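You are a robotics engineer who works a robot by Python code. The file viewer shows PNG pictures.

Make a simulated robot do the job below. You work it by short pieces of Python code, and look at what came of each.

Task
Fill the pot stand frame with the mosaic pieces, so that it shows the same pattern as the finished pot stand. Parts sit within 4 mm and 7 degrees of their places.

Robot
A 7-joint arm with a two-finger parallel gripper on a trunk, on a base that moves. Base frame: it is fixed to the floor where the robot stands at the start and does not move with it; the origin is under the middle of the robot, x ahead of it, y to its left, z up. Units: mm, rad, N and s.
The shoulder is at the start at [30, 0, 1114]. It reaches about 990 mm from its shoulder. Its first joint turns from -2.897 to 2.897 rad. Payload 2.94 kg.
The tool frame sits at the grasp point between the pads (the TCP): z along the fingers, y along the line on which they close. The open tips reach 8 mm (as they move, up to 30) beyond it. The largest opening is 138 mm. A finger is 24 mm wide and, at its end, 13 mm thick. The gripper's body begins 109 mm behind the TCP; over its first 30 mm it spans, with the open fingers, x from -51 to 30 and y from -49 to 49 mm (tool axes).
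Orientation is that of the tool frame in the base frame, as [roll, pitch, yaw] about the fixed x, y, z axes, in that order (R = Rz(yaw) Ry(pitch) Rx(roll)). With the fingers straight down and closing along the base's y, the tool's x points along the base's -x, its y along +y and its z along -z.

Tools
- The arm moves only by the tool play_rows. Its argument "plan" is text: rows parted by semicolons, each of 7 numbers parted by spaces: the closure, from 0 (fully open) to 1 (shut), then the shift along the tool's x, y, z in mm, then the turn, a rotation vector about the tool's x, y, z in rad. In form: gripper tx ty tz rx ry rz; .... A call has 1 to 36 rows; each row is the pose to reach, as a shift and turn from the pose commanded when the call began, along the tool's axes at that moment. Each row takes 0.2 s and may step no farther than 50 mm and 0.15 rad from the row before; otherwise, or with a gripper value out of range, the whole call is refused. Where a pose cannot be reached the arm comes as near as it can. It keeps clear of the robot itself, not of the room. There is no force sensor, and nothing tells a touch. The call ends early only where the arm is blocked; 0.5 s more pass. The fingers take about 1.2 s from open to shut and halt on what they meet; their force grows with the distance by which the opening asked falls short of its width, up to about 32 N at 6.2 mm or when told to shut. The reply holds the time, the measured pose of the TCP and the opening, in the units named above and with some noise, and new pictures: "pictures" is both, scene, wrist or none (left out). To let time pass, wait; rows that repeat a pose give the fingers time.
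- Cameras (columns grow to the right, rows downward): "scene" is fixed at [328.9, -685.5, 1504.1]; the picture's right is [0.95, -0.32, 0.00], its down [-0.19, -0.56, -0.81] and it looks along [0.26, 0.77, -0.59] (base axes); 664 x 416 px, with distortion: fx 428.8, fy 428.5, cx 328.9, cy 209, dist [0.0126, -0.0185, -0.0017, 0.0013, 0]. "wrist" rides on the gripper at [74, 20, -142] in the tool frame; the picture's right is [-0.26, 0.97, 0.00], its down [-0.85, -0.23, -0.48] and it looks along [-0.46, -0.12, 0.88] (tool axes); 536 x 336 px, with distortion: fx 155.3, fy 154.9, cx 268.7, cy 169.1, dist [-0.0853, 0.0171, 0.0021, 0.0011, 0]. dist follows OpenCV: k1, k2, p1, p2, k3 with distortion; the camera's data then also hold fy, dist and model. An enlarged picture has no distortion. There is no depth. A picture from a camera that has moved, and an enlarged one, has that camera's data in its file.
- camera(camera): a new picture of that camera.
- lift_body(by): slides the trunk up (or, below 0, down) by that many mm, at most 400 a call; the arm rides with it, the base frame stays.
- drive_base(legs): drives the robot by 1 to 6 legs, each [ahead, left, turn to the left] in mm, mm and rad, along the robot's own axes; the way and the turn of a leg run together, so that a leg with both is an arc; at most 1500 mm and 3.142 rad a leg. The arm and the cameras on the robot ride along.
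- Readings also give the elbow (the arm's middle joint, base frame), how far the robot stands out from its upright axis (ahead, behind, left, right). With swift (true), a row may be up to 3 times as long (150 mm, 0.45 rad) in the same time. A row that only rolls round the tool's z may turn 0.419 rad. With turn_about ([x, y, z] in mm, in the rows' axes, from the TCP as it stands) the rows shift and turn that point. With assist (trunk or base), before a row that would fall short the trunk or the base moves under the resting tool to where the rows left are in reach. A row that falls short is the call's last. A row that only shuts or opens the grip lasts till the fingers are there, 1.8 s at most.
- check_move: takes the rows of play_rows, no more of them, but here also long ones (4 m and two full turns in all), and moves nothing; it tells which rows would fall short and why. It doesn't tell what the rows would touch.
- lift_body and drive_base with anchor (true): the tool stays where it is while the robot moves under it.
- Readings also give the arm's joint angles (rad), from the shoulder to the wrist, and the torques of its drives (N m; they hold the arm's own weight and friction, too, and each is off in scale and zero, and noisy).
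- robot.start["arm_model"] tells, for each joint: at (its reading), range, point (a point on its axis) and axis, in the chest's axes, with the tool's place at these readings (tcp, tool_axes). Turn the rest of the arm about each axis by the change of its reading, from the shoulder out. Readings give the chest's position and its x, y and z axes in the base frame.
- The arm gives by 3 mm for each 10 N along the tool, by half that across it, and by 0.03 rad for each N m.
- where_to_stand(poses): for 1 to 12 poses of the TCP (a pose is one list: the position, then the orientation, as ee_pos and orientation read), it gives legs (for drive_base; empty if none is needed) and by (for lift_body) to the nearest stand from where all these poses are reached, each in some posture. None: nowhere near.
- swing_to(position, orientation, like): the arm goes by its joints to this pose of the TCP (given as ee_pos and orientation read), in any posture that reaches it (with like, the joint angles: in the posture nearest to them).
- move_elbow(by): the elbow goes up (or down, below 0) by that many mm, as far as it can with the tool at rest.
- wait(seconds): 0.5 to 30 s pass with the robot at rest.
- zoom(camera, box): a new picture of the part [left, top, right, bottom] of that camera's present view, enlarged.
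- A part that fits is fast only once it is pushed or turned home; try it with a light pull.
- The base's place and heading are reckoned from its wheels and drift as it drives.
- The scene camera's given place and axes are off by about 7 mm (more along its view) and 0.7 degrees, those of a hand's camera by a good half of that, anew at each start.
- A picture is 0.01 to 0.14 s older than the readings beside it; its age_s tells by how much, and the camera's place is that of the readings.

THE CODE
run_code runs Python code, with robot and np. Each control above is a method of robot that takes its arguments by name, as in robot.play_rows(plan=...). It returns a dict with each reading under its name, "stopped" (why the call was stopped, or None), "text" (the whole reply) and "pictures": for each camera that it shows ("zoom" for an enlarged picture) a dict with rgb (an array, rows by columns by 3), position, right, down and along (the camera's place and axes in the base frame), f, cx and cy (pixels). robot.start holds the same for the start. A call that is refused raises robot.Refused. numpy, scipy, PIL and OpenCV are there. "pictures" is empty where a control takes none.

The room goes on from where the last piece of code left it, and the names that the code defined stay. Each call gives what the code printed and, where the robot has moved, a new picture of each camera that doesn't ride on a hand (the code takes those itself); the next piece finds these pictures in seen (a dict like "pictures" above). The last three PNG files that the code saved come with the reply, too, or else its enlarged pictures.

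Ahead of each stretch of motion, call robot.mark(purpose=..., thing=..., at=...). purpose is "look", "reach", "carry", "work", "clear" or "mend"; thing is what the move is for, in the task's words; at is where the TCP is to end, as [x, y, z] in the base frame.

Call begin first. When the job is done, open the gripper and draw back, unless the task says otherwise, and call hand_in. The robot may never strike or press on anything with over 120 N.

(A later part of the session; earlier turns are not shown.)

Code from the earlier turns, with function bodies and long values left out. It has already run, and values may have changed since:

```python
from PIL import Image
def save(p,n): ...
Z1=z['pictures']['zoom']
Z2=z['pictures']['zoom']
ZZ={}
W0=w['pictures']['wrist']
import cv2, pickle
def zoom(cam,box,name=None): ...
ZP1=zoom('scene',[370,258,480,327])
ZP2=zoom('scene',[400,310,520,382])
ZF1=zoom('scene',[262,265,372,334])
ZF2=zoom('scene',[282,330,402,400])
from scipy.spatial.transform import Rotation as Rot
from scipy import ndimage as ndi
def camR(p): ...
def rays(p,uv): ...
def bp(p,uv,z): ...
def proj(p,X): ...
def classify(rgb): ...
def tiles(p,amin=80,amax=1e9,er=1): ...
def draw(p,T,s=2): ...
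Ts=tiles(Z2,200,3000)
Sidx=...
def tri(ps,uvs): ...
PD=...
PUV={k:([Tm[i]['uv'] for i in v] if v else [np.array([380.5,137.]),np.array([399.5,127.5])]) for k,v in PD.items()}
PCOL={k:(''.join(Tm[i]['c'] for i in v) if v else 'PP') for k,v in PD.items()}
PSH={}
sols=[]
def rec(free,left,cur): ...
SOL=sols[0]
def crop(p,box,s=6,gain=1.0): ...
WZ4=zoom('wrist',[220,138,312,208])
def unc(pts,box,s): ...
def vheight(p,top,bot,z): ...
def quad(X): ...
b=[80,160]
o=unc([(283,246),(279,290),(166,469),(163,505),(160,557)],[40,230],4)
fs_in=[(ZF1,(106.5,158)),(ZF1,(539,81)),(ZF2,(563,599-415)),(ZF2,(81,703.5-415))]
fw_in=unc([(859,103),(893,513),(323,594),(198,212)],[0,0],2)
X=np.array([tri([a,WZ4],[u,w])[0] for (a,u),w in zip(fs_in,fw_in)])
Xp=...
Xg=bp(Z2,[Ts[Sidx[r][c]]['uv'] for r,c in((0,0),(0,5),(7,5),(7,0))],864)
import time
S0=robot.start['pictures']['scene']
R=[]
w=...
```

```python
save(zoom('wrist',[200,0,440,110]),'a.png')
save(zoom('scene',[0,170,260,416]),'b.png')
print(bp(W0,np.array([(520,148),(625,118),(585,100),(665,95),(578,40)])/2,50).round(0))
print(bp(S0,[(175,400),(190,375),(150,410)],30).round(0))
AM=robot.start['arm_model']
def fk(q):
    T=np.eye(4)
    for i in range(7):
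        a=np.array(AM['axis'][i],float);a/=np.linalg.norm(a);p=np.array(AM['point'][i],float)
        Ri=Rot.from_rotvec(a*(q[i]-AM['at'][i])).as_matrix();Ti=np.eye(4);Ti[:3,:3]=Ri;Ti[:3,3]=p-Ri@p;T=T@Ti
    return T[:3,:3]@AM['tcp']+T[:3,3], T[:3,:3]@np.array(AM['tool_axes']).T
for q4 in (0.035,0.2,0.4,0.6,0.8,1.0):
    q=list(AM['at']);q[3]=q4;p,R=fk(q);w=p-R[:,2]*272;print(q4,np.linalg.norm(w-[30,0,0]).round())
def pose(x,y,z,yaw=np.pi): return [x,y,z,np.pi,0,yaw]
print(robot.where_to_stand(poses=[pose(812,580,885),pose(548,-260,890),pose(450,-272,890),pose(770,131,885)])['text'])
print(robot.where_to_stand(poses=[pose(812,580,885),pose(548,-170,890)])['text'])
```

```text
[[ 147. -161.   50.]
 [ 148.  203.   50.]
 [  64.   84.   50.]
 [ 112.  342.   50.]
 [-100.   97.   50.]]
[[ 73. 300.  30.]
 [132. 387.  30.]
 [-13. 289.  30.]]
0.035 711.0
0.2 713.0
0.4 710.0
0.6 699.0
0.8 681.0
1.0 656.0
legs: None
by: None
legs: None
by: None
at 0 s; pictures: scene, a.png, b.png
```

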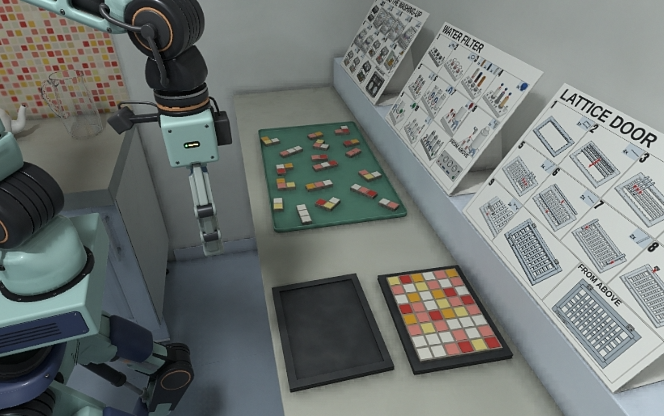

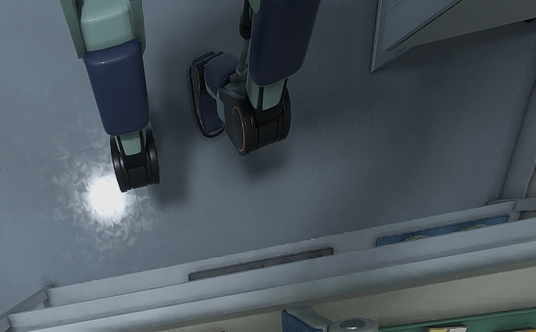

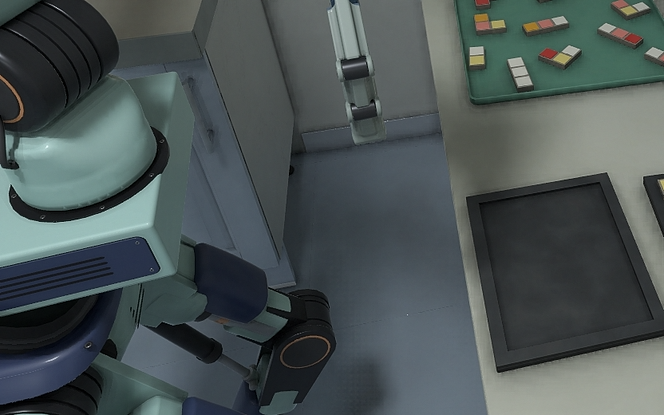

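```python
PC={k:bp(Z1,PUV[k],860).mean(0) for k in PD}
for name,ps in {'C':['C'],'E':['E'],'B':['B'],'G':['G'],'A':['A'],'CEBG':list('CEBG'),'M':['M'],'D':['D']}.items():
    for fr in ([],[pose(560,-130,890)],[pose(548,-265,890)]):
        t=robot.where_to_stand(poses=[pose(*PC[k][:2],885) for k in ps]+fr)['text'].replace('\n',' ')
        print(name,[f[:2] for f in fr],t)
```

```text
C [] legs: None by: None
C [[560, -130]] legs: None by: None
C [[548, -265]] legs: None by: None
E [] legs: None by: None
E [[560, -130]] legs: None by: None
E [[548, -265]] legs: None by: None
B [] legs: None by: None
B [[560, -130]] legs: None by: None
B [[548, -265]] legs: None by: None
G [] legs: None by: None
G [[560, -130]] legs: None by: None
G [[548, -265]] legs: None by: None
A [] legs: [[75.0, 225.0, 0.0]] by: 0.0
A [[560, -130]] legs: [[75.0, 225.0, 0.0]] by: 0.0
A [[548, -265]] legs: [[75.0, 150.0, 0.0]] by: 0.0
CEBG [] legs: None by: None
CEBG [[560, -130]] legs: None by: None
CEBG [[548, -265]] legs: None by: None
M [] legs: None by: None
M [[560, -130]] legs: None by: None
M [[548, -265]] legs: None by: None
D [] legs: [[75.0, 225.0, 0.0]] by: 0.0
D [[560, -130]] legs: [[75.0, 225.0, 0.0]] by: 0.0
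D [[548, -265]] legs: [[75.0, 225.0, 0.0]] by: 0.0
at 0 s; pictures: scene
```

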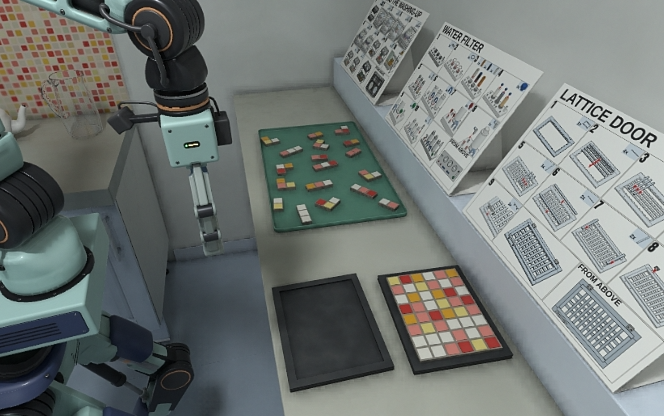

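```python
def Rrpy(o): return Rot.from_euler('xyz',o).as_matrix()
def Rdown(yaw): return Rrpy([np.pi,0,yaw])
P0=np.array(robot.start['ee_pos']);R0=Rrpy(robot.start['orientation'])
def rowstr(g,p,R,p0,R0_):
    t=R0_.T@(np.array(p)-p0);r=Rot.from_matrix(R0_.T@R).as_rotvec()
    return f"{g:.4f} {t[0]:.3f} {t[1]:.3f} {t[2]:.3f} {r[0]:.5f} {r[1]:.5f} {r[2]:.5f}"
for d in (660,680,690,700,705,710):
    a=0.4
    t=robot.check_move(plan=rowstr(0,[31+d*np.cos(a),d*np.sin(a),885],Rdown(np.pi),P0,R0))
    print(d,t['text'].replace('\n',' | '))
WA=zoom('wrist',[330,0,470,90],'a.png'); SA=zoom('scene',[60,160,220,370],'b.png')
WB=zoom('wrist',[330,60,536,150],'c.png')
```

```text
660 every row is in reach
680 every row is in reach
690 every row is in reach
700 every row is in reach
705 every row is in reach
710 every row is in reach
at 0 s; pictures: scene, a.png, b.png, c.png
```

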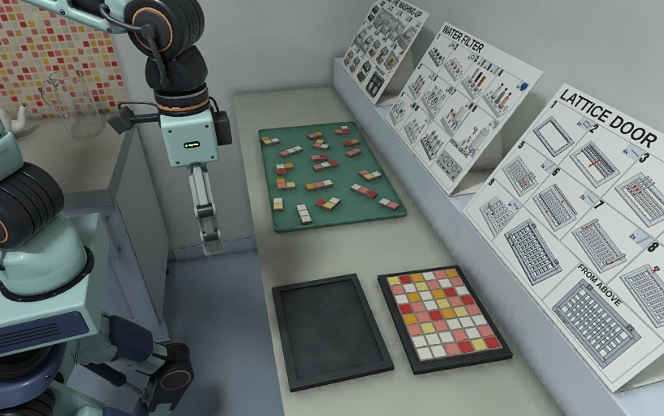

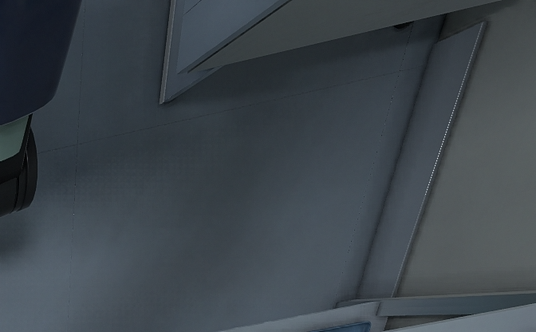

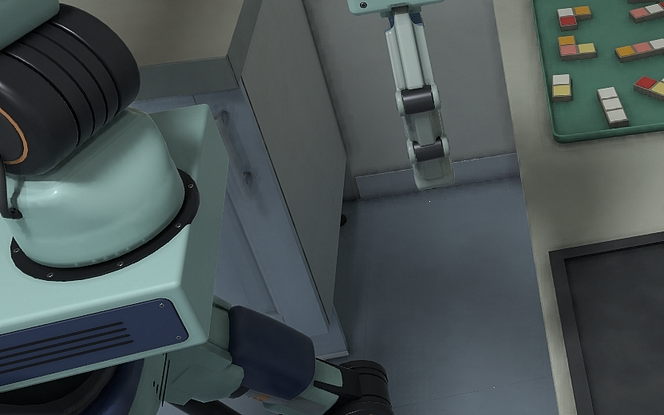

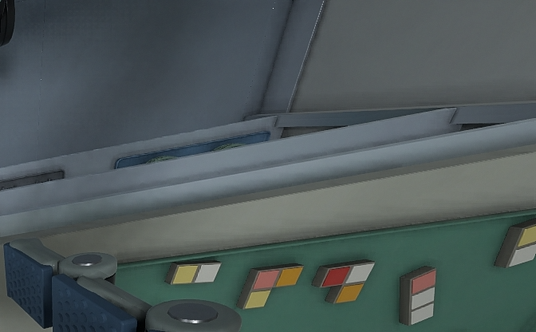

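```python
print(tri([WA,SA],[(162,102),(347,354)]), tri([WA,SA],[(180,72),(329,333)]))
for z in (760,780,800,820): print(z,bp(SA,[(228,55),(261,0),(140,66)],z).round(0).tolist())
print(bp(WB,[(0,238),(270,188),(536,145)],846).round(0))
print(bp(WZ4,[(0,66),(300,14)],846).round(0))
for z in (780,800,815): print(z,bp(WB,[(0,215),(536,120)],z).round(0).tolist())
for z in (400,500,600): print(z,bp(WB,[(0,192),(455,108)],z).round(0).tolist())
for z in (0,60,100): print(z,bp(WB,[(0,155),(245,117)],z).round(0).tolist())
for k in PD: print(k,PC[k].round(0),np.linalg.norm(PC[k][:2]-[155,280]).round())
```

```text
(array([ 51.00971841, 605.35003815,   2.9726604 ]), [np.float64(7.8314396113988565), np.float64(7.831439611398845)]) (array([ 41.76634956, 555.55773273, 135.78997943]), [np.float64(8.764235269631275), np.float64(8.764235269631312)])
760 [[34.0, 618.0, 760.0], [77.0, 793.0, 760.0], [-95.0, 629.0, 760.0]]
780 [[42.0, 583.0, 780.0], [84.0, 753.0, 780.0], [-83.0, 593.0, 780.0]]
800 [[50.0, 548.0, 800.0], [91.0, 713.0, 800.0], [-72.0, 558.0, 800.0]]
820 [[58.0, 513.0, 820.0], [97.0, 673.0, 820.0], [-61.0, 523.0, 820.0]]
[[391.  10. 846.]
 [412. 296. 846.]
 [438. 549. 846.]]
[[ 365. -338.  846.]
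 [ 381. -150.  846.]]
780 [[383.0, 33.0, 780.0], [437.0, 639.0, 780.0]]
800 [[377.0, 27.0, 800.0], [429.0, 608.0, 800.0]]
815 [[373.0, 22.0, 815.0], [423.0, 584.0, 815.0]]
400 [[439.0, 161.0, 400.0], [518.0, 1065.0, 400.0]]
500 [[417.0, 128.0, 500.0], [486.0, 927.0, 500.0]]
600 [[395.0, 95.0, 600.0], [455.0, 790.0, 600.0]]
0 [[417.0, 301.0, 0.0], [505.0, 1018.0, 0.0]]
60 [[409.0, 281.0, 60.0], [493.0, 964.0, 60.0]]
100 [[404.0, 267.0, 100.0], [485.0, 928.0, 100.0]]
A [553. 585. 860.] 502.0
B [708. 575. 860.] 627.0
C [809. 582. 860.] 720.0
D [704. 505. 860.] 593.0
E [803. 487. 860.] 680.0
F [603. 493. 860.] 496.0
G [785. 423. 860.] 646.0
H [675. 425. 860.] 540.0
I [677. 375. 860.] 530.0
J [554. 398. 860.] 416.0
K [536. 311. 860.] 382.0
L [626. 277. 860.] 471.0
M [780. 281. 860.] 625.0
N [733. 210. 860.] 582.0
O [497. 224. 860.] 347.0
P [549. 162. 860.] 411.0
Q [622. 185. 860.] 476.0
R [770. 131. 860.] 633.0
at 0 s; pictures: none, as the robot has not moved
```

```python
for p in [(450,800),(450,850),(400,900),(300,900),(600,680),(650,620),(700,560),(740,420),(760,300),(765,230),(760,0),(780,0),(800,0),(760,-300),(790,-300),(0,900),(-200,900),(-300,950)]:
    print(p,robot.where_to_stand(poses=[pose(*p,885)])['text'].replace('\n',' '))
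WK=zoom('wrist',[220,0,350,85],'a.png'); SK=zoom('scene',[70,300,220,416],'b.png')
```

```text
(450, 800) legs: [[75.0, 225.0, 0.0]] by: 0.0
(450, 850) legs: None by: None
(400, 900) legs: None by: None
(300, 900) legs: None by: None
(600, 680) legs: [[75.0, 225.0, 0.0]] by: 0.0
(650, 620) legs: [[75.0, 225.0, 0.0]] by: 0.0
(700, 560) legs: None by: None
(740, 420) legs: [[75.0, 225.0, 0.0]] by: 0.0
(760, 300) legs: [[75.0, 225.0, 0.0]] by: 0.0
(765, 230) legs: [[75.0, 150.0, 0.0]] by: 0.0
(760, 0) legs: [[75.0, 0.0, 0.0]] by: 0.0
(780, 0) legs: [[75.0, 0.0, 0.0]] by: 0.0
(800, 0) legs: None by: None
(760, -300) legs: [[75.0, -225.0, 0.0]] by: 0.0
(790, -300) legs: None by: None
(0, 900) legs: [[0.0, 225.0, 0.0]] by: 0.0
(-200, 900) legs: [[-225.0, 225.0, 0.0]] by: 0.0
(-300, 950) legs: None by: None
at 0 s; pictures: scene, a.png, b.png
```

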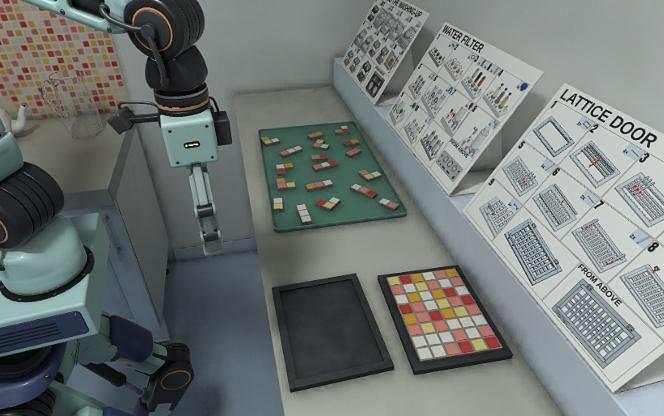

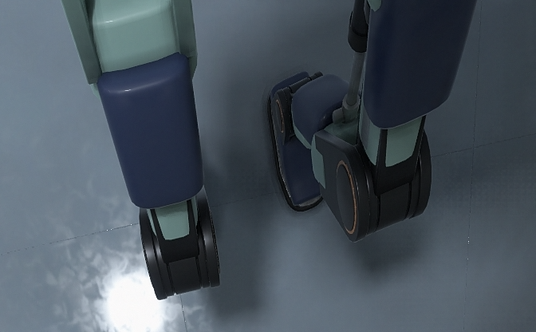

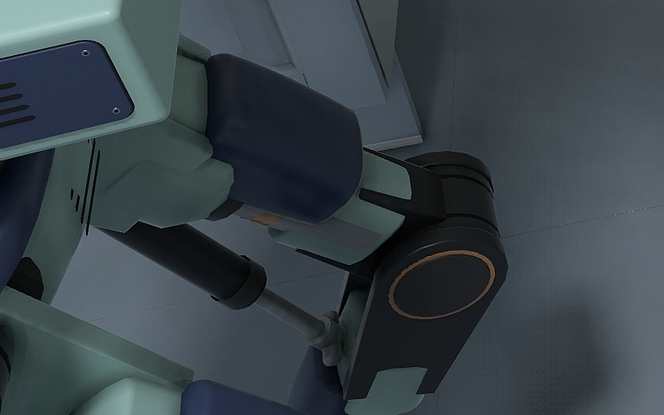

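```python
PITCH=25.3; GAP=1.1
def rot2(a): return np.array([[np.cos(a),-np.sin(a)],[np.sin(a),np.cos(a)]])
def fit2(model,X):
    m=model-model.mean(0);x=X-X.mean(0);a=np.arctan2((m[:,0]*x[:,1]-m[:,1]*x[:,0]).sum(),(m*x).sum())
    return np.r_[X.mean(0)-rot2(a)@model.mean(0),a]
ZS=[ZZ[k] for k in 'abcd']
TP={k:fit2(PSH[k]*PITCH,bp(Z1,PUV[k],859)[:,:2]) for k in PD}   # tray poses: origin at first cell
tray=bp(Z1,np.array([(176,126),(782,72),(1128,648),(278,762)])/2,858)[:,:2];print(tray.round())
def rect(c,a,hx,hy): return np.array(c)+np.array([[-hx,-hy],[hx,-hy],[hx,hy],[-hx,hy]])@rot2(a).T
def pdist(A,B):
    best=-1e9
    for P,Q in((A,B),(B,A)):
        for i in range(len(P)):
            e=P[(i+1)%len(P)]-P[i];n=np.array([e[1],-e[0]]);n/=np.linalg.norm(n)
            best=max(best,((Q-P[i])@n).min())
    return best
def cellrects(k,pose): return [rect(pose[:2]+rot2(pose[2])@(c*PITCH),pose[2],12.1,12.1) for c in PSH[k]]
# grasps: (centre in piece frame, closing axis angle, width)
def grasps(k):
    sh=PSH[k];out=[];cs=[tuple(c) for c in sh.astype(int).tolist()]
    for ax in (0,1):
        lo=sh[:,1-ax].min();hi=sh[:,1-ax].max()
        for s in np.arange(lo*PITCH-5,hi*PITCH+5.01,(( hi-lo)*PITCH+10)/max(2,round(((hi-lo)*PITCH+10)/2.5/2)*2)):
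            touched=[c for c in cs if abs(c[1-ax]*PITCH-s)<12+12.1+2]
            a0=min(c[ax] for c in touched);a1=max(c[ax] for c in touched)
            def ov(a):
                v=[c[1-ax]*PITCH for c in cs if c[ax]==a and c in touched];return (max(min(v)-12.1,s-12),min(max(v)+12.1,s+12))
            o0,o1=ov(a0),ov(a1);o=min(o0[1],o1[1])-max(o0[0],o1[0])
            if o<18.5: continue
            c=np.zeros(2);c[ax]=(a0+a1)/2*PITCH;c[1-ax]=s
            out.append(dict(c=c,ax=ax,w=(a1-a0+1)*PITCH-GAP,o=o,off=abs(s-sh[:,1-ax].mean()*PITCH)))
    return out
def fingers(g,pose,op):
    a=pose[2]+g['ax']*np.pi/2;c=pose[:2]+rot2(pose[2])@g['c'];u=np.array([np.cos(a),np.sin(a)])
    return [rect(c+s*u*(g['w']/2+(13+op)/2),a,(13+op)/2,12) for s in(-1,1)]
FP={k:np.r_[np.array(SOL[k][1][0])*PITCH,SOL[k][0]*np.pi/2] for k in PD}  # frame poses, origin at cell (0,0)
KS=list(PD);GR={}
for k in KS:
    GR[k]=grasps(k)
    for g in GR[k]:
        ft=fingers(g,TP[k],7);ff=fingers(g,FP[k],4)
        g['tb']={j for j in KS if j!=k and min(pdist(f,r) for f in ft for r in cellrects(j,TP[j]))<4}
        g['fb']={j for j in KS if j!=k and min(pdist(f,r) for f in ff for r in cellrects(j,FP[j]))<2.5}
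        d=[]
        for i in range(4):
            e=tray[(i+1)%4]-tray[i];n=np.array([e[1],-e[0]])/np.linalg.norm(e);d.append(min(((f-tray[i])@n).min() for f in ft))
        g['rim']=min(d)
    seen_={}
    for g in sorted(GR[k],key=lambda g:g['off']):
        key=(g['ax'],round(g['w']),''.join(sorted(g['fb'])),''.join(sorted(g['tb'])),g['rim']>6)
        if key not in seen_: seen_[key]=g;print(k,key,g['c'].round(1),round(g['off'],1),round(g['rim']))
```

```text
[[535. 676.]
 [870. 636.]
 [802.  84.]
 [464. 121.]]
A (0, 50, 'HLOR', '', np.False_) [12.6  5.1] 3.3 0
A (1, 50, 'CGHM', '', np.False_) [20.2 12.6] 3.3 -12
A (1, 50, 'CGHIJLMO', '', np.False_) [25.3 12.6] 8.4 -11
A (0, 50, 'CHILMOR', '', np.False_) [12.6  0. ] 8.4 -5
A (1, 50, 'CGIJLO', '', np.False_) [27.8 12.6] 10.9 -10
A (0, 50, 'CILMR', '', np.False_) [12.6 -2.5] 10.9 -7
A (0, 24, 'GHJO', '', np.True_) [25.3 27.8] 19.3 29
A (1, 24, 'HMR', '', np.False_) [-2.5  0. ] 19.3 -19
B (0, 50, 'CI', '', np.True_) [12.6  0. ] 0.0 51
B (1, 24, 'I', 'D', np.True_) [12.6  0. ] 0.0 44
B (0, 50, 'C', '', np.True_) [12.6 -2.5] 2.5 54
B (1, 24, 'I', '', np.True_) [20.2  0. ] 7.6 41
B (1, 24, 'CI', 'D', np.True_) [0. 0.] 12.6 48
C (0, 50, 'AIL', '', np.True_) [12.6  5.1] 3.3 13
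C (1, 50, 'BIM', '', np.True_) [20.2 12.6] 3.3 10
C (0, 50, 'AILM', '', np.True_) [12.6  0. ] 8.4 13
C (1, 50, 'BM', '', np.True_) [27.8 12.6] 10.9 10
C (0, 50, 'AM', '', np.True_) [12.6 -2.5] 10.9 13
C (0, 24, 'BI', '', np.True_) [25.3 27.8] 19.3 12
C (1, 24, 'AILM', '', np.True_) [-2.5  0. ] 19.3 34
D (0, 50, 'EJ', '', np.True_) [12.6  5.1] 3.3 98
D (1, 50, 'EO', '', np.True_) [20.2 12.6] 3.3 102
D (1, 50, 'EJO', '', np.True_) [25.3 12.6] 8.4 104
D (1, 50, 'JO', '', np.True_) [27.8 12.6] 10.9 105
D (0, 50, 'J', '', np.True_) [12.6 -2.5] 10.9 94
D (0, 24, 'EJO', '', np.True_) [25.3 27.8] 19.3 109
D (1, 24, 'E', 'B', np.True_) [-2.5  0. ] 19.3 100
E (0, 50, 'DLO', '', np.False_) [12.6  0. ] 0.0 1
E (1, 24, 'DO', '', np.True_) [12.6  0. ] 0.0 29
E (0, 50, 'DL', '', np.False_) [12.6  2.5] 2.5 2
E (1, 24, 'DLO', '', np.True_) [25.3  0. ] 12.6 17
E (1, 24, 'LO', '', np.True_) [27.8  0. ] 15.1 14
E (1, 24, 'D', '', np.True_) [-2.5  0. ] 15.1 44
F (0, 75, 'PQR', '', np.True_) [25.3  0. ] 0.0 34
F (1, 24, 'P', '', np.True_) [25.3  0. ] 0.0 65
F (0, 75, 'Q', '', np.True_) [25.3  2.5] 2.5 33
F (1, 24, 'PQR', '', np.True_) [0. 0.] 25.2 42
G (0, 50, 'AHJKO', '', np.True_) [12.6  0. ] 0.0 13
G (1, 24, 'AHJK', '', np.True_) [12.6  0. ] 0.0 30
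G (0, 50, 'JK', '', np.True_) [12.6  2.5] 2.5 15
G (1, 24, 'AHJKO', '', np.True_) [25.3  0. ] 12.6 19
G (1, 24, 'AJO', '', np.True_) [27.8  0. ] 15.1 17
G (1, 24, 'HK', '', np.True_) [-2.5  0. ] 15.1 42
H (0, 50, 'AGKPR', '', np.True_) [12.6  0. ] 0.0 122
H (1, 24, 'AGKR', '', np.True_) [12.6  0. ] 0.0 154
H (0, 50, 'APR', '', np.True_) [12.6 -2.5] 2.5 122
H (0, 50, 'AGKP', '', np.True_) [12.6  2.5] 2.5 122
H (1, 24, 'AGKR', 'I', np.True_) [15.2  0. ] 2.5 152
H (1, 24, 'AGKPR', '', np.True_) [0. 0.] 12.6 144
H (1, 24, 'AG', 'I', np.True_) [27.8  0. ] 15.1 139
H (1, 24, 'KPR', '', np.True_) [-2.5  0. ] 15.1 142
I (0, 75, 'ABCL', '', np.True_) [25.3  0. ] 0.0 101
I (1, 24, 'BCL', 'H', np.True_) [25.3  0. ] 0.0 139
I (0, 75, 'ACL', '', np.True_) [25.3 -2.5] 2.5 100
I (0, 75, 'BC', '', np.True_) [25.3  2.5] 2.5 102
I (1, 24, 'BL', '', np.True_) [22.8  0. ] 2.5 142
I (1, 24, 'ABCL', 'H', np.True_) [50.6  0. ] 25.2 115
I (1, 24, 'ACL', 'H', np.True_) [53.1  0. ] 27.8 112
J (1, 50, 'AGO', '', np.True_) [ 20.2 -12.6] 3.3 13
J (0, 50, 'DGK', '', np.True_) [12.6 -5.1] 3.3 38
J (1, 50, 'ADGO', '', np.True_) [ 25.3 -12.6] 8.4 13
J (1, 50, 'DO', '', np.True_) [ 27.8 -12.6] 10.9 13
J (0, 50, 'DK', '', np.True_) [12.6  2.5] 10.9 30
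J (0, 24, 'ADGO', '', np.True_) [ 25.3 -27.8] 19.3 60
J (1, 24, 'GK', '', np.True_) [-2.5  0. ] 19.3 14
K (0, 50, 'GJP', '', np.True_) [12.6  5.1] 3.3 31
K (1, 50, 'GH', '', np.True_) [20.2 12.6] 3.3 6
K (1, 50, 'GHP', '', np.False_) [25.3 12.6] 8.4 6
K (1, 50, 'HP', '', np.False_) [27.8 12.6] 10.9 6
K (0, 50, 'JP', '', np.True_) [12.6 -2.5] 10.9 23
K (0, 24, 'GHP', '', np.True_) [25.3 27.8] 19.3 54
K (1, 24, 'GJ', '', np.True_) [-2.5  0. ] 19.3 6
L (0, 75, 'ACEIO', '', np.True_) [25.3  0. ] 0.0 83
L (1, 24, 'EIO', '', np.True_) [25.3  0. ] 0.0 124
L (0, 75, 'ACI', '', np.True_) [25.3 -2.5] 2.5 83
L (0, 75, 'AEO', '', np.True_) [25.3  2.5] 2.5 82
L (1, 24, 'IO', '', np.True_) [22.8  0. ] 2.5 121
L (1, 24, 'ACIO', '', np.True_) [0. 0.] 25.2 99
L (1, 24, 'EI', '', np.True_) [53.1  0. ] 27.8 145
M (0, 50, 'ANR', '', np.True_) [12.6  5.1] 3.3 23
M (1, 50, 'CNQ', '', np.False_) [20.2 12.6] 3.3 -6
M (1, 50, 'ACNQR', '', np.False_) [25.3 12.6] 8.4 -8
M (0, 50, 'ACNR', '', np.True_) [12.6  0. ] 8.4 28
M (1, 50, 'ACQR', '', np.False_) [27.8 12.6] 10.9 -9
M (0, 50, 'AC', '', np.True_) [12.6 -2.5] 10.9 30
M (0, 24, 'NQR', '', np.False_) [25.3 27.8] 19.3 2
M (1, 24, 'CN', '', np.True_) [-2.5  0. ] 19.3 25
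N (0, 75, 'MQ', '', np.True_) [25.3  0. ] 0.0 37
N (1, 24, 'MQ', '', np.True_) [25.3  0. ] 0.0 51
N (0, 75, 'M', '', np.True_) [25.3  2.5] 2.5 35
N (1, 24, 'Q', '', np.True_) [27.8  0. ] 2.5 50
N (1, 24, 'M', '', np.True_) [-2.5  0. ] 27.8 69
O (0, 50, 'ADEGJL', '', np.False_) [12.6  0. ] 0.0 4
O (1, 24, 'DJL', '', np.False_) [12.6  0. ] 0.0 -14
O (0, 50, 'AEL', '', np.False_) [12.6 -2.5] 2.5 1
O (0, 50, 'ADEGJ', '', np.True_) [12.6  2.5] 2.5 6
O (1, 24, 'DEJL', '', np.False_) [25.3  0. ] 12.6 -15
O (1, 24, 'ADGJL', '', np.False_) [0. 0.] 12.6 -12
O (1, 24, 'DEL', '', np.False_) [27.8  0. ] 15.1 -15
O (1, 24, 'AGJL', '', np.False_) [-2.5  0. ] 15.1 -12
P (0, 75, 'FHKQR', '', np.False_) [25.3  0. ] 0.0 -7
P (1, 24, 'FHK', '', np.True_) [25.3  0. ] 0.0 37
P (0, 75, 'FQR', '', np.False_) [25.3 -2.5] 2.5 -7
P (0, 75, 'HKR', '', np.False_) [25.3  2.5] 2.5 -7
P (1, 24, 'FK', '', np.True_) [22.8  0. ] 2.5 39
P (1, 24, 'FHKQR', '', np.True_) [50.6  0. ] 25.2 11
P (1, 24, 'FHQR', '', np.True_) [53.1  0. ] 27.8 9
Q (0, 50, 'FNPR', '', np.True_) [12.6  5.1] 3.3 43
Q (1, 50, 'MR', '', np.True_) [20.2 12.6] 3.3 43
Q (1, 50, 'MNR', '', np.True_) [25.3 12.6] 8.4 39
Q (1, 50, 'MN', '', np.True_) [27.8 12.6] 10.9 37
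Q (0, 50, 'FN', '', np.True_) [12.6 -2.5] 10.9 38
Q (0, 24, 'MNR', '', np.True_) [25.3 27.8] 19.3 59
Q (1, 24, 'FPR', '', np.True_) [-2.5  0. ] 19.3 59
R (0, 50, 'AFHMPQ', '', np.False_) [12.6  0. ] 0.0 -1
R (1, 24, 'HMPQ', '', np.False_) [12.6  0. ] 0.0 4
R (0, 50, 'AFHPQ', '', np.False_) [12.6 -2.5] 2.5 1
R (0, 50, 'AMQ', '', np.False_) [12.6  2.5] 2.5 -3
R (1, 24, 'HMPQ', '', np.True_) [7.6 0. ] 5.0 7
R (1, 24, 'FHMPQ', '', np.False_) [25.3  0. ] 12.6 -4
R (1, 24, 'AHMPQ', '', np.True_) [0. 0.] 12.6 12
R (1, 24, 'FPQ', '', np.False_) [27.8  0. ] 15.1 -5
R (1, 24, 'AHM', '', np.True_) [-2.5  0. ] 15.1 14
at 0 s; pictures: none, as the robot has not moved
```

```python
import functools,sys
bit={k:1<<i for i,k in enumerate(KS)}
def msk(s): return sum(bit[j] for j in s)
INNER='OGAHR'
CAND={}
for k in KS:
    L=[]
    for g in GR[k]:
        if g['rim']<5: continue
        if k=='C' and not(g['ax']==1 and g['w']<30): continue
        L.append((msk(g['fb']),msk(g['tb']),g['off']*0.08+(24-g['o'])*0.15+(0.3 if g['w']>60 else 0),g))
    L.sort(key=lambda t:t[2]);K=[]
    for t in L:
        if not any((u[0]&~t[0])==0 and (u[1]&~t[1])==0 for u in K): K.append(t)
    CAND[k]=K
OWN={x:k for k,(q,cs) in SOL.items() for x in cs}
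NB={k:{d:({OWN.get((x[0]+d[0],x[1]+d[1]),'#') for x in SOL[k][1]}-{k}) for d in((1,0),(-1,0),(0,1),(0,-1))} for k in KS}
NBM={k:{d:((1<<18) if '#' in s else 0)|msk(s-{'#'}) for d,s in NB[k].items()} for k in KS}
def step(S,k):
    best=(1e9,None,None)
    for fb,tb,c,g in CAND[k]:
        if tb&~S: continue
        drop=bool(fb&S);cc=c+((6 if k in INNER else 9) if drop else 0)
        if cc<best[0]: best=(cc,g,drop)
    T=S|(1<<18);n=NBM[k]
    two=int(bool(n[1,0]&T) and bool(n[-1,0]&T))+int(bool(n[0,1]&T) and bool(n[0,-1]&T))
    none=int(not(n[1,0]&T) and not(n[-1,0]&T))+int(not(n[0,1]&T) and not(n[0,-1]&T))
    return best[0]+1.0*two+0.5*none,best[1],best[2],two
N=1<<18;val=np.zeros(N);arg=np.zeros(N,int)
t0=time.time()
Sarr=np.arange(N)
cost={}
for k in KS:
    c=np.full(N,1e9)
    for fb,tb,cc,g in CAND[k]:
        c=np.minimum(c,np.where((tb&~Sarr)!=0,1e9,cc+np.where((fb&Sarr)!=0,6 if k in INNER else 9,0)))
    T=Sarr|(1<<18);n={d:(m&T)!=0 for d,m in NBM[k].items()}
    c=c+1.0*((n[1,0]&n[-1,0]).astype(int)+(n[0,1]&n[0,-1]))+0.5*((~n[1,0]&~n[-1,0]).astype(int)+(~n[0,1]&~n[0,-1]))
    cost[k]=c
pc=np.array([bin(i).count('1') for i in range(N)])
for lv in range(17,-1,-1):
    Ss=Sarr[pc==lv];V=np.full((18,len(Ss)),1e12)
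    for i,k in enumerate(KS):
        V[i]=np.where(Ss&bit[k],1e12,cost[k][Ss]+val[Ss|bit[k]])
    val[Ss]=V.min(0);arg[Ss]=V.argmin(0)
def show(S=0,first=None):
    while S!=N-1:
        k=KS[arg[S]] if not first else first[0]
        if first: first=first[1:]
        c,g,drop,two=step(S,k);print(k,round(c,1),'ax',g['ax'],'w',round(g['w']),g['c'].round(1),'DROP' if drop else '',two,'rim',round(g['rim']));S|=bit[k]
print(val[0]);show()
print({k:round(cost[k][0]+val[bit[k]],1) for k in KS})
```

```text
54.692238095238096
B 0.0 ax 0 w 50 [12.6  0. ]  0 rim 51
I 0.9 ax 0 w 75 [25.3 -2.5]  0 rim 100
L 0.9 ax 0 w 75 [25.3  2.5]  0 rim 82
N 0.0 ax 1 w 24 [25.3  0. ]  0 rim 51
O 1.1 ax 0 w 50 [12.6  2.5]  0 rim 6
P 0.5 ax 1 w 24 [25.3  0. ]  0 rim 37
F 1.9 ax 0 w 75 [25.3  2.5]  1 rim 33
Q 1.8 ax 1 w 50 [22.7 12.6]  1 rim 41
R 2.6 ax 1 w 24 [-2.5  0. ]  1 rim 14
M 2.2 ax 0 w 50 [12.6 -2.5]  1 rim 30
C 12.9 ax 1 w 24 [-2.5  0. ] DROP 2 rim 34
E 2.6 ax 1 w 24 [-2.5  0. ]  1 rim 44
D 2.2 ax 0 w 50 [12.6 -2.5]  1 rim 94
J 2.9 ax 1 w 24 [-2.5  0. ]  1 rim 14
K 1.8 ax 1 w 50 [22.7 12.6]  1 rim 6
H 2.6 ax 1 w 24 [27.8  0. ]  1 rim 139
A 9.9 ax 0 w 24 [25.3 27.8] DROP 2 rim 29
G 8.0 ax 0 w 50 [12.6  0. ] DROP 2 rim 13
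{'A': np.float64(67.2), 'B': np.float64(54.7), 'C': np.float64(62.6), 'D': np.float64(58.1), 'E': np.float64(57.6), 'F': np.float64(58.4), 'G': np.float64(60.6), 'H': np.float64(58.1), 'I': np.float64(56.1), 'J': np.float64(59.6), 'K': np.float64(59.0), 'L': np.float64(55.9), 'M': np.float64(62.6), 'N': np.float64(54.7), 'O': np.float64(56.8), 'P': np.float64(54.7), 'Q': np.float64(60.6), 'R': np.float64(56.4)}
at 0 s; pictures: none, as the robot has not moved
```

```python
robot.mark(purpose='reach',thing='mosaic pieces',at=[432,110,1123])
r=robot.drive_base(legs=[[110,254,0.0]])
print(r['text'])
w=robot.camera(camera='wrist'); W1=w['pictures']['wrist']
Image.fromarray(W1['rgb']).resize((1072,672),Image.LANCZOS).save('w.png')
print({k:v for k,v in W1.items() if k!='rgb'})
```

```text
t: 3.0
ee_pos: [436.9, 104.6, 1121.7]
orientation: [3.14, 0.001, 3.14]
gripper_width: 137.9
joint angles: [0.543, -0.145, 0.072, 2.046, 0.01, 1.241, -0.476]
joint torques: [0.04, -6.35, 0.05, -7.59, -0.01, 0.06, -0.02]
elbow: [131.1, 259.6, 1477.1]
trunk travel left (down, up): [-335.0, 119.0]
robot x, y, heading: [117.3, 249.3, 0.002]
stands out: [371.0, 283.0, 283.0, 283.0]
chest position: [115.0, 249.0, 1113.8]
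chest axes: [[1.0, -0.001, -0.0001], [0.001, 1.0, -0.0001], [0.0001, 0.0001, 1.0]]
{'position': array([ 362.6,  123.5, 1265. ]), 'right': array([ 0.263 ,  0.9648, -0.0017]), 'down': array([ 0.8479, -0.2302,  0.4775]), 'along': array([ 0.4603, -0.127 , -0.8787]), 'f': 155.3, 'cx': 268.7, 'cy': 169.1, 'fy': 154.9, 'dist': array([-0.0853,  0.0171,  0.0021,  0.0011,  0.    ]), 'model': 'radial', 'age_s': 0.044}
at 3 s; pictures: scene, w.png
```

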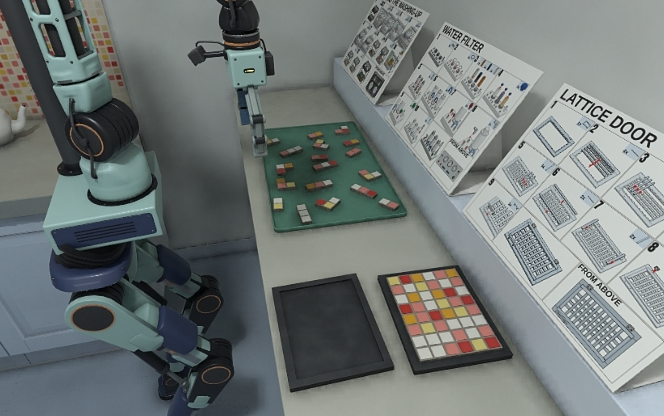

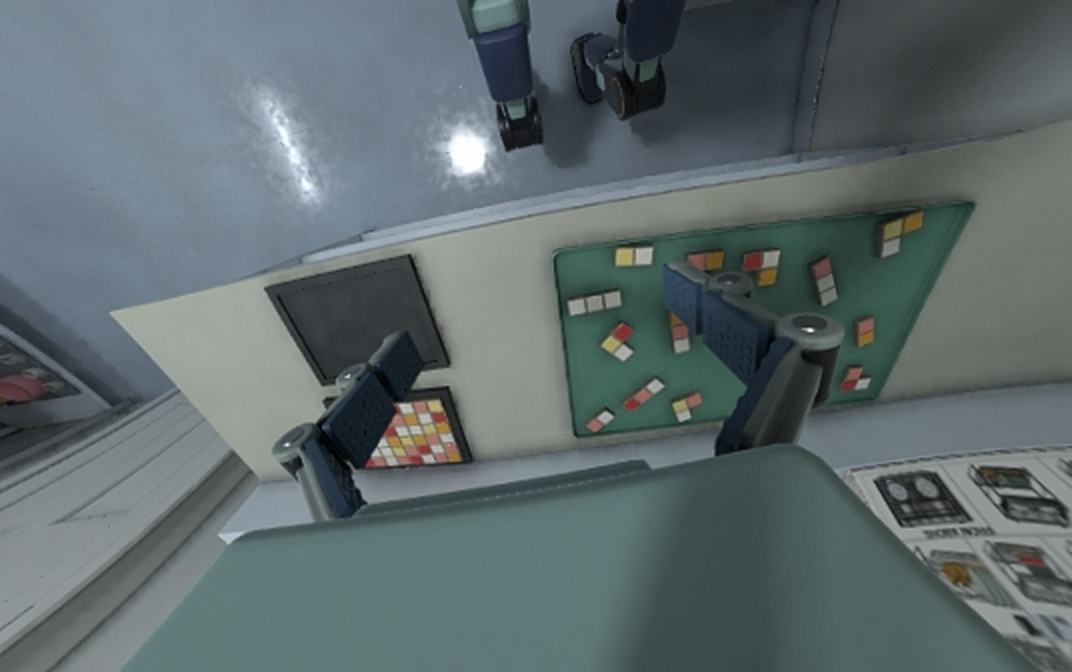

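```python
LOG=[]
def readings(r): return {k:r[k] for k in ('t','ee_pos','orientation','gripper_width','joint angles','joint torques','chest position','chest axes')}
LAST=readings(r)
V1=[zoom('wrist',b) for b in ([275,115,365,175],[275,165,365,225],[340,105,440,167],[400,95,490,151],[395,150,485,206],[170,185,260,241],[125,120,235,195])]
im=np.vstack([np.hstack([V1[0]['rgb'],V1[1]['rgb']]),np.hstack([V1[2]['rgb'],V1[3]['rgb']]),np.hstack([V1[4]['rgb'],V1[5]['rgb']])])
Image.fromarray(im).save('a.png')
for p in V1[:5]:
    for t in tiles(p,150,4000):
        X=bp(p,t['uv'],859)[0,:2]
        best=min(((np.linalg.norm(TP[k][:2]+rot2(TP[k][2])@(PSH[k][i]*PITCH)-X),k,i) for k in KS for i in range(len(PSH[k])) if PCOL[k][i]==t['c']))
        k,i=best[1:];print(t['c'],t['a'],X.round(1),k,i,(X-TP[k][:2]-rot2(TP[k][2])@(PSH[k][i]*PITCH)).round(1))
```

```text
R 1180 [598.7 189.6] Q 0 [-6.3 -4.5]
P 1228 [516.8 302.9] K 1 [-9.5 -2.5]
P 1199 [620.5 273.1] L 1 [-6.3 -5. ]
O 1732 [522. 326.] K 0 [-7.8 -4.5]
O 517 [597.4 266.6] L 0 [-4.1 -9.9]
Y 1957 [487.3 207.6] O 1 [-7.3 -5.3]
W 1848 [492.4 232.6] O 0 [-7.4 -5. ]
W 1065 [542.3 129.8] P 2 [-5.6 -7.8]
R 768 [741.8 185.9] N 2 [-5.3 -4.7]
P 936 [727.4 206.6] N 1 [-5.8 -5.2]
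P 923 [762.4 292.1] M 0 [-6.3 -4.8]
P 771 [772.4 116.4] R 1 [-5.  -5.3]
Y 1265 [614.6 169.3] Q 1 [-6.5 -5.2]
Y 898 [768.1 267.2] M 1 [-6.4 -5.1]
W 1133 [634.4 185.1] Q 2 [-6.2 -5.4]
W 274 [651.3 269.9] L 2 [-0.7 -9.8]
W 930 [713.4 227.9] N 0 [-6.  -5.1]
W 733 [793.2 272.6] M 2 [-5.9 -5.5]
W 768 [758.5 137.7] R 0 [-5.4 -5.5]
R 1341 [536.4 379. ] J 0 [-7.7 -5.2]
P 958 [516.8 303.1] K 1 [-9.5 -2.4]
P 1255 [571. 481.] F 0 [-8.5 -4.9]
P 1114 [688.  569.2] B 0 [-8.3 -5. ]
O 1345 [522.1 325.9] K 0 [-7.7 -4.6]
O 1273 [564.3 401.7] J 2 [-7.6 -5. ]
W 959 [536.7 405.7] J 1 [-10.   -3.7]
P 1429 [570.9 481. ] F 0 [-8.6 -4.9]
O 1954 [533.6 597.8] A 0 [-8.3 -4.8]
Y 1836 [537.8 573. ] A 1 [-8.4 -4.7]
R 800 [808.  568.3] C 1 [-8.9 -6. ]
P 1268 [687.9 569.3] B 0 [-8.3 -4.9]
P 966 [783.4 572.2] C 0 [-8.5 -5.8]
O 1116 [712.5 574.8] B 1 [-8.5 -5.1]
W 160 [670.1 474.6] D 2 [-42.7 -15.6]
W 755 [812.5 593.8] C 2 [-8.  -5.6]
at 3 s; pictures: a.png
```

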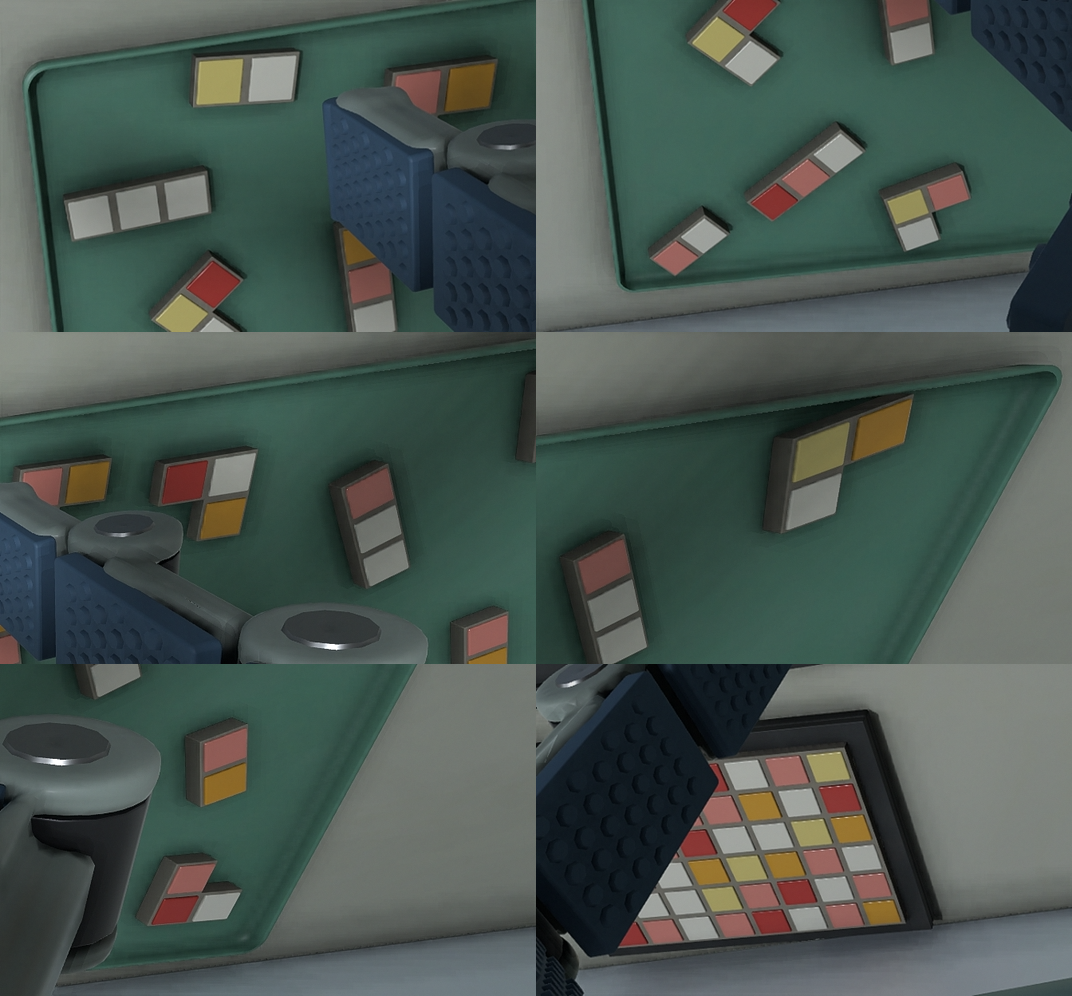

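```python
for k in KS:
    TP[k][:2]+=[-5.8-(TP[k][1]-130)*0.0062,-5.1]
class Cmd: pass
CMD=Cmd(); CMD.p=np.array([436.0,104.4,1121.9]); CMD.yaw=np.pi; CMD.tilt=np.zeros(3); CMD.w=138.
def Rc(yaw,tilt): return Rot.from_rotvec(tilt).as_matrix()@Rdown(yaw)
def clo(w): return float(np.clip(1-w/138.,0,1))
def sm(x): x=np.clip(x,0,1); return x*x*(3-2*x)
def play(states,pictures=None,check=False):
    """states: list of (p,yaw,tilt,w) in base frame"""
    global LAST
    R0_=Rc(CMD.yaw,CMD.tilt)
    plan='; '.join(rowstr(clo(w),p,Rc(y,t),CMD.p,R0_) for p,y,t,w in states)
    if check: return robot.check_move(plan=plan)['text']
    r=robot.play_rows(plan=plan)
    CMD.p,CMD.yaw,CMD.tilt,CMD.w=np.array(states[-1][0],float),states[-1][1],np.array(states[-1][2],float),states[-1][3]
    LAST=readings(r)
    er=Rot.from_matrix(Rrpy(r['orientation'])@Rc(CMD.yaw,CMD.tilt).T).as_rotvec()
    LOG.append(dict(LAST,cp=CMD.p.copy(),cy=CMD.yaw,ct=CMD.tilt.copy(),cw=CMD.w))
    print(f"[{len(states)} rows] t={r['t']} cmd={CMD.p.round(1)} err={(np.array(r['ee_pos'])-CMD.p).round(1)} rot(mrad)={(er*1e3).round(0)} w={r['gripper_width']}/{CMD.w:.1f} q={r['joint angles']} chest={r['chest position']}")
    if r['stopped']: print('STOPPED',r['stopped'],r['text'])
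    return r
def timed(fn,vmax=44,wmax=0.135,acc=13,wacc=0.045,nmin=2):
    """fn(s)->(p,yaw,tilt,w), s in 0..1; smooth speed profile"""
    S=np.linspace(0,1,801);X=[fn(s) for s in S]
    P=np.array([x[0] for x in X]);Y=np.array([x[1] for x in X])
    dp=np.linalg.norm(np.diff(P,axis=0),axis=1);dy=np.abs(np.diff(Y))
    ds=np.maximum(np.maximum(dp,dy*vmax/wmax),1e-6);L=np.r_[0,np.cumsum(ds)]
    T=np.diff(P,axis=0)/ds[:,None];kap=np.r_[0,np.linalg.norm(np.diff(T,axis=0),axis=1)/ds[1:],0]
    kap=ndi.uniform_filter1d(kap,15)
    v=np.minimum(vmax,np.sqrt(1.3*acc/np.maximum(kap,1e-9)));v[0]=v[-1]=0
    for i in range(1,len(v)): v[i]=min(v[i],np.sqrt(v[i-1]**2+2*acc*ds[i-1]))
    for i in range(len(v)-2,-1,-1): v[i]=min(v[i],np.sqrt(v[i+1]**2+2*0.7*acc*ds[i]))
    t=np.r_[0,np.cumsum(2*ds/(v[1:]+v[:-1]))];n=max(nmin,int(np.ceil(t[-1])))
    return [fn(np.interp(t[-1]*i/n,t,S)) for i in range(1,n+1)]
def flight(p1,yaw1,w1,up0=0,up1=0,tilt1=None,w_from=0.15,w_to=0.7):
    """cubic Bezier: leaves upward by up0, arrives from above by up1"""
    p0,y0,t0,w0=CMD.p.copy(),CMD.yaw,CMD.tilt.copy(),CMD.w;p1=np.array(p1,float);t1=np.zeros(3) if tilt1 is None else np.array(tilt1)
    def fn(s):
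        h=s**3*(10-15*s+6*s*s)
        p=p0+(p1-p0)*h
        z=p0[2]*(1-s)**3+3*(p0[2]+up0)*s*(1-s)**2+3*(p1[2]+up1)*s*s*(1-s)+p1[2]*s**3
        return (np.r_[p[:2],z],y0+(yaw1-y0)*h,t0+(t1-t0)*h,w0+(w1-w0)*sm((h-w_from)/(w_to-w_from)))
    return timed(fn)
def gpose(g,pose):
    return pose[:2]+rot2(pose[2])@g['c'], pose[2]+g['ax']*np.pi/2+np.pi/2
gB=dict(c=np.array([PITCH/2,0]),ax=0,w=49.5)
c,y=gpose(gB,TP['B']);print(c,np.degrees(y))
st=flight([*c,930],y,66,up0=-40,up1=70)
print(len(st),play(st,check=True))
robot.mark(purpose='reach',thing='pink-orange mosaic piece',at=[*c,930])
r=play(st)
W=robot.camera(camera='wrist')['pictures']['wrist'];Image.fromarray(W['rgb']).resize((1072,672),Image.LANCZOS).save('w.png')
```

```text
[700.04884803 571.90091586] 102.91670715082222
18 every row is in reach
[18 rows] t=6.9 cmd=[700.  571.9 930. ] err=[ 3.1 -0.4  0.1] rot(mrad)=[-1.  4.  2.] w=65.9/66.0 q=[-0.405, 0.934, 0.25, 1.044, -0.215, 1.19, 1.981] chest=[115.0, 249.2, 1114.3]
at 7 s; pictures: scene, w.png
```

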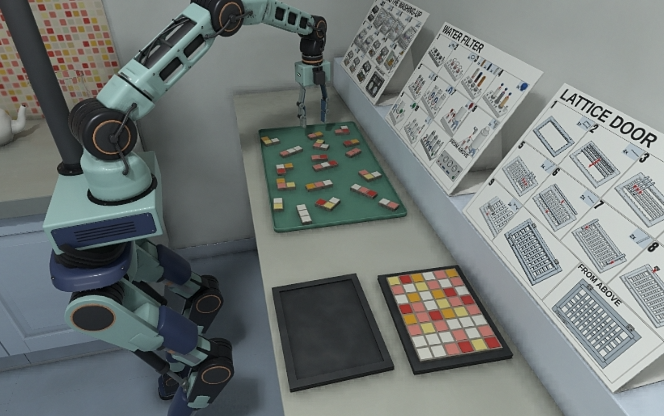

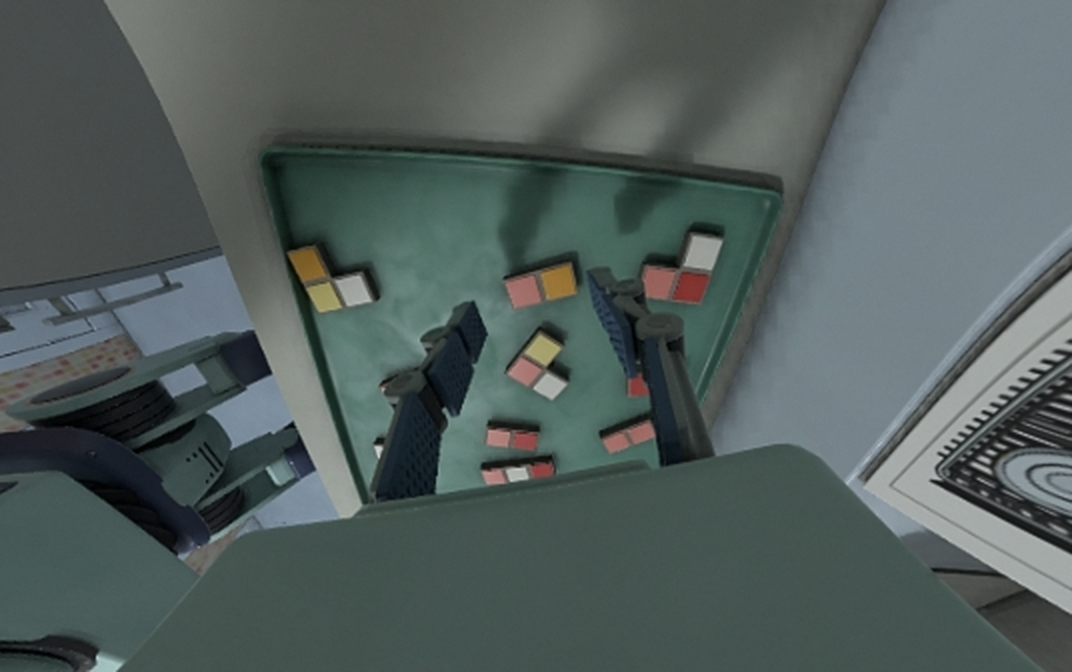

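```python
V2=[zoom('wrist',b) for b in ([222,120,312,176],[222,155,312,211],[135,112,225,168],[290,105,380,161],[225,195,325,257])]
V2s=zoom('scene',[262,85,372,154])
Image.fromarray(crop(V2[0],[0,0,536,332],2,1.5)).save('a.png')
Image.fromarray(crop(V2s,[120,0,520,400],3,1.3)).save('b.png')
im=np.vstack([np.hstack([V2[1]['rgb'],V2[2]['rgb']]),np.hstack([V2[3]['rgb'],V2[4]['rgb']])])
Image.fromarray(im).save('c.png')
print({k:v for k,v in V2[0].items() if k!='rgb'},LAST)
```

```text
{'position': array([ 704.3,  648.3, 1072.5]), 'right': array([ 0.9992, -0.0389, -0.0033]), 'down': array([-0.0325, -0.8776,  0.4784]), 'along': array([-0.0214, -0.478 , -0.8782]), 'f': 901.7, 'cx': 278.4, 'cy': 291.3, 'age_s': 0.05} {'t': 6.9, 'ee_pos': [703.1, 571.5, 930.1], 'orientation': [-3.137, 0.0, 1.798], 'gripper_width': 65.9, 'joint angles': [-0.405, 0.934, 0.25, 1.044, -0.215, 1.19, 1.981], 'joint torques': [0.19, -21.1, 1.77, -7.16, 0.0, -0.11, 0.0], 'chest position': [115.0, 249.2, 1114.3], 'chest axes': [[1.0, -0.001, 0.0], [0.001, 1.0, 0.0], [0.0, 0.0, 1.0]]}
at 7 s; pictures: a.png, b.png, c.png
```

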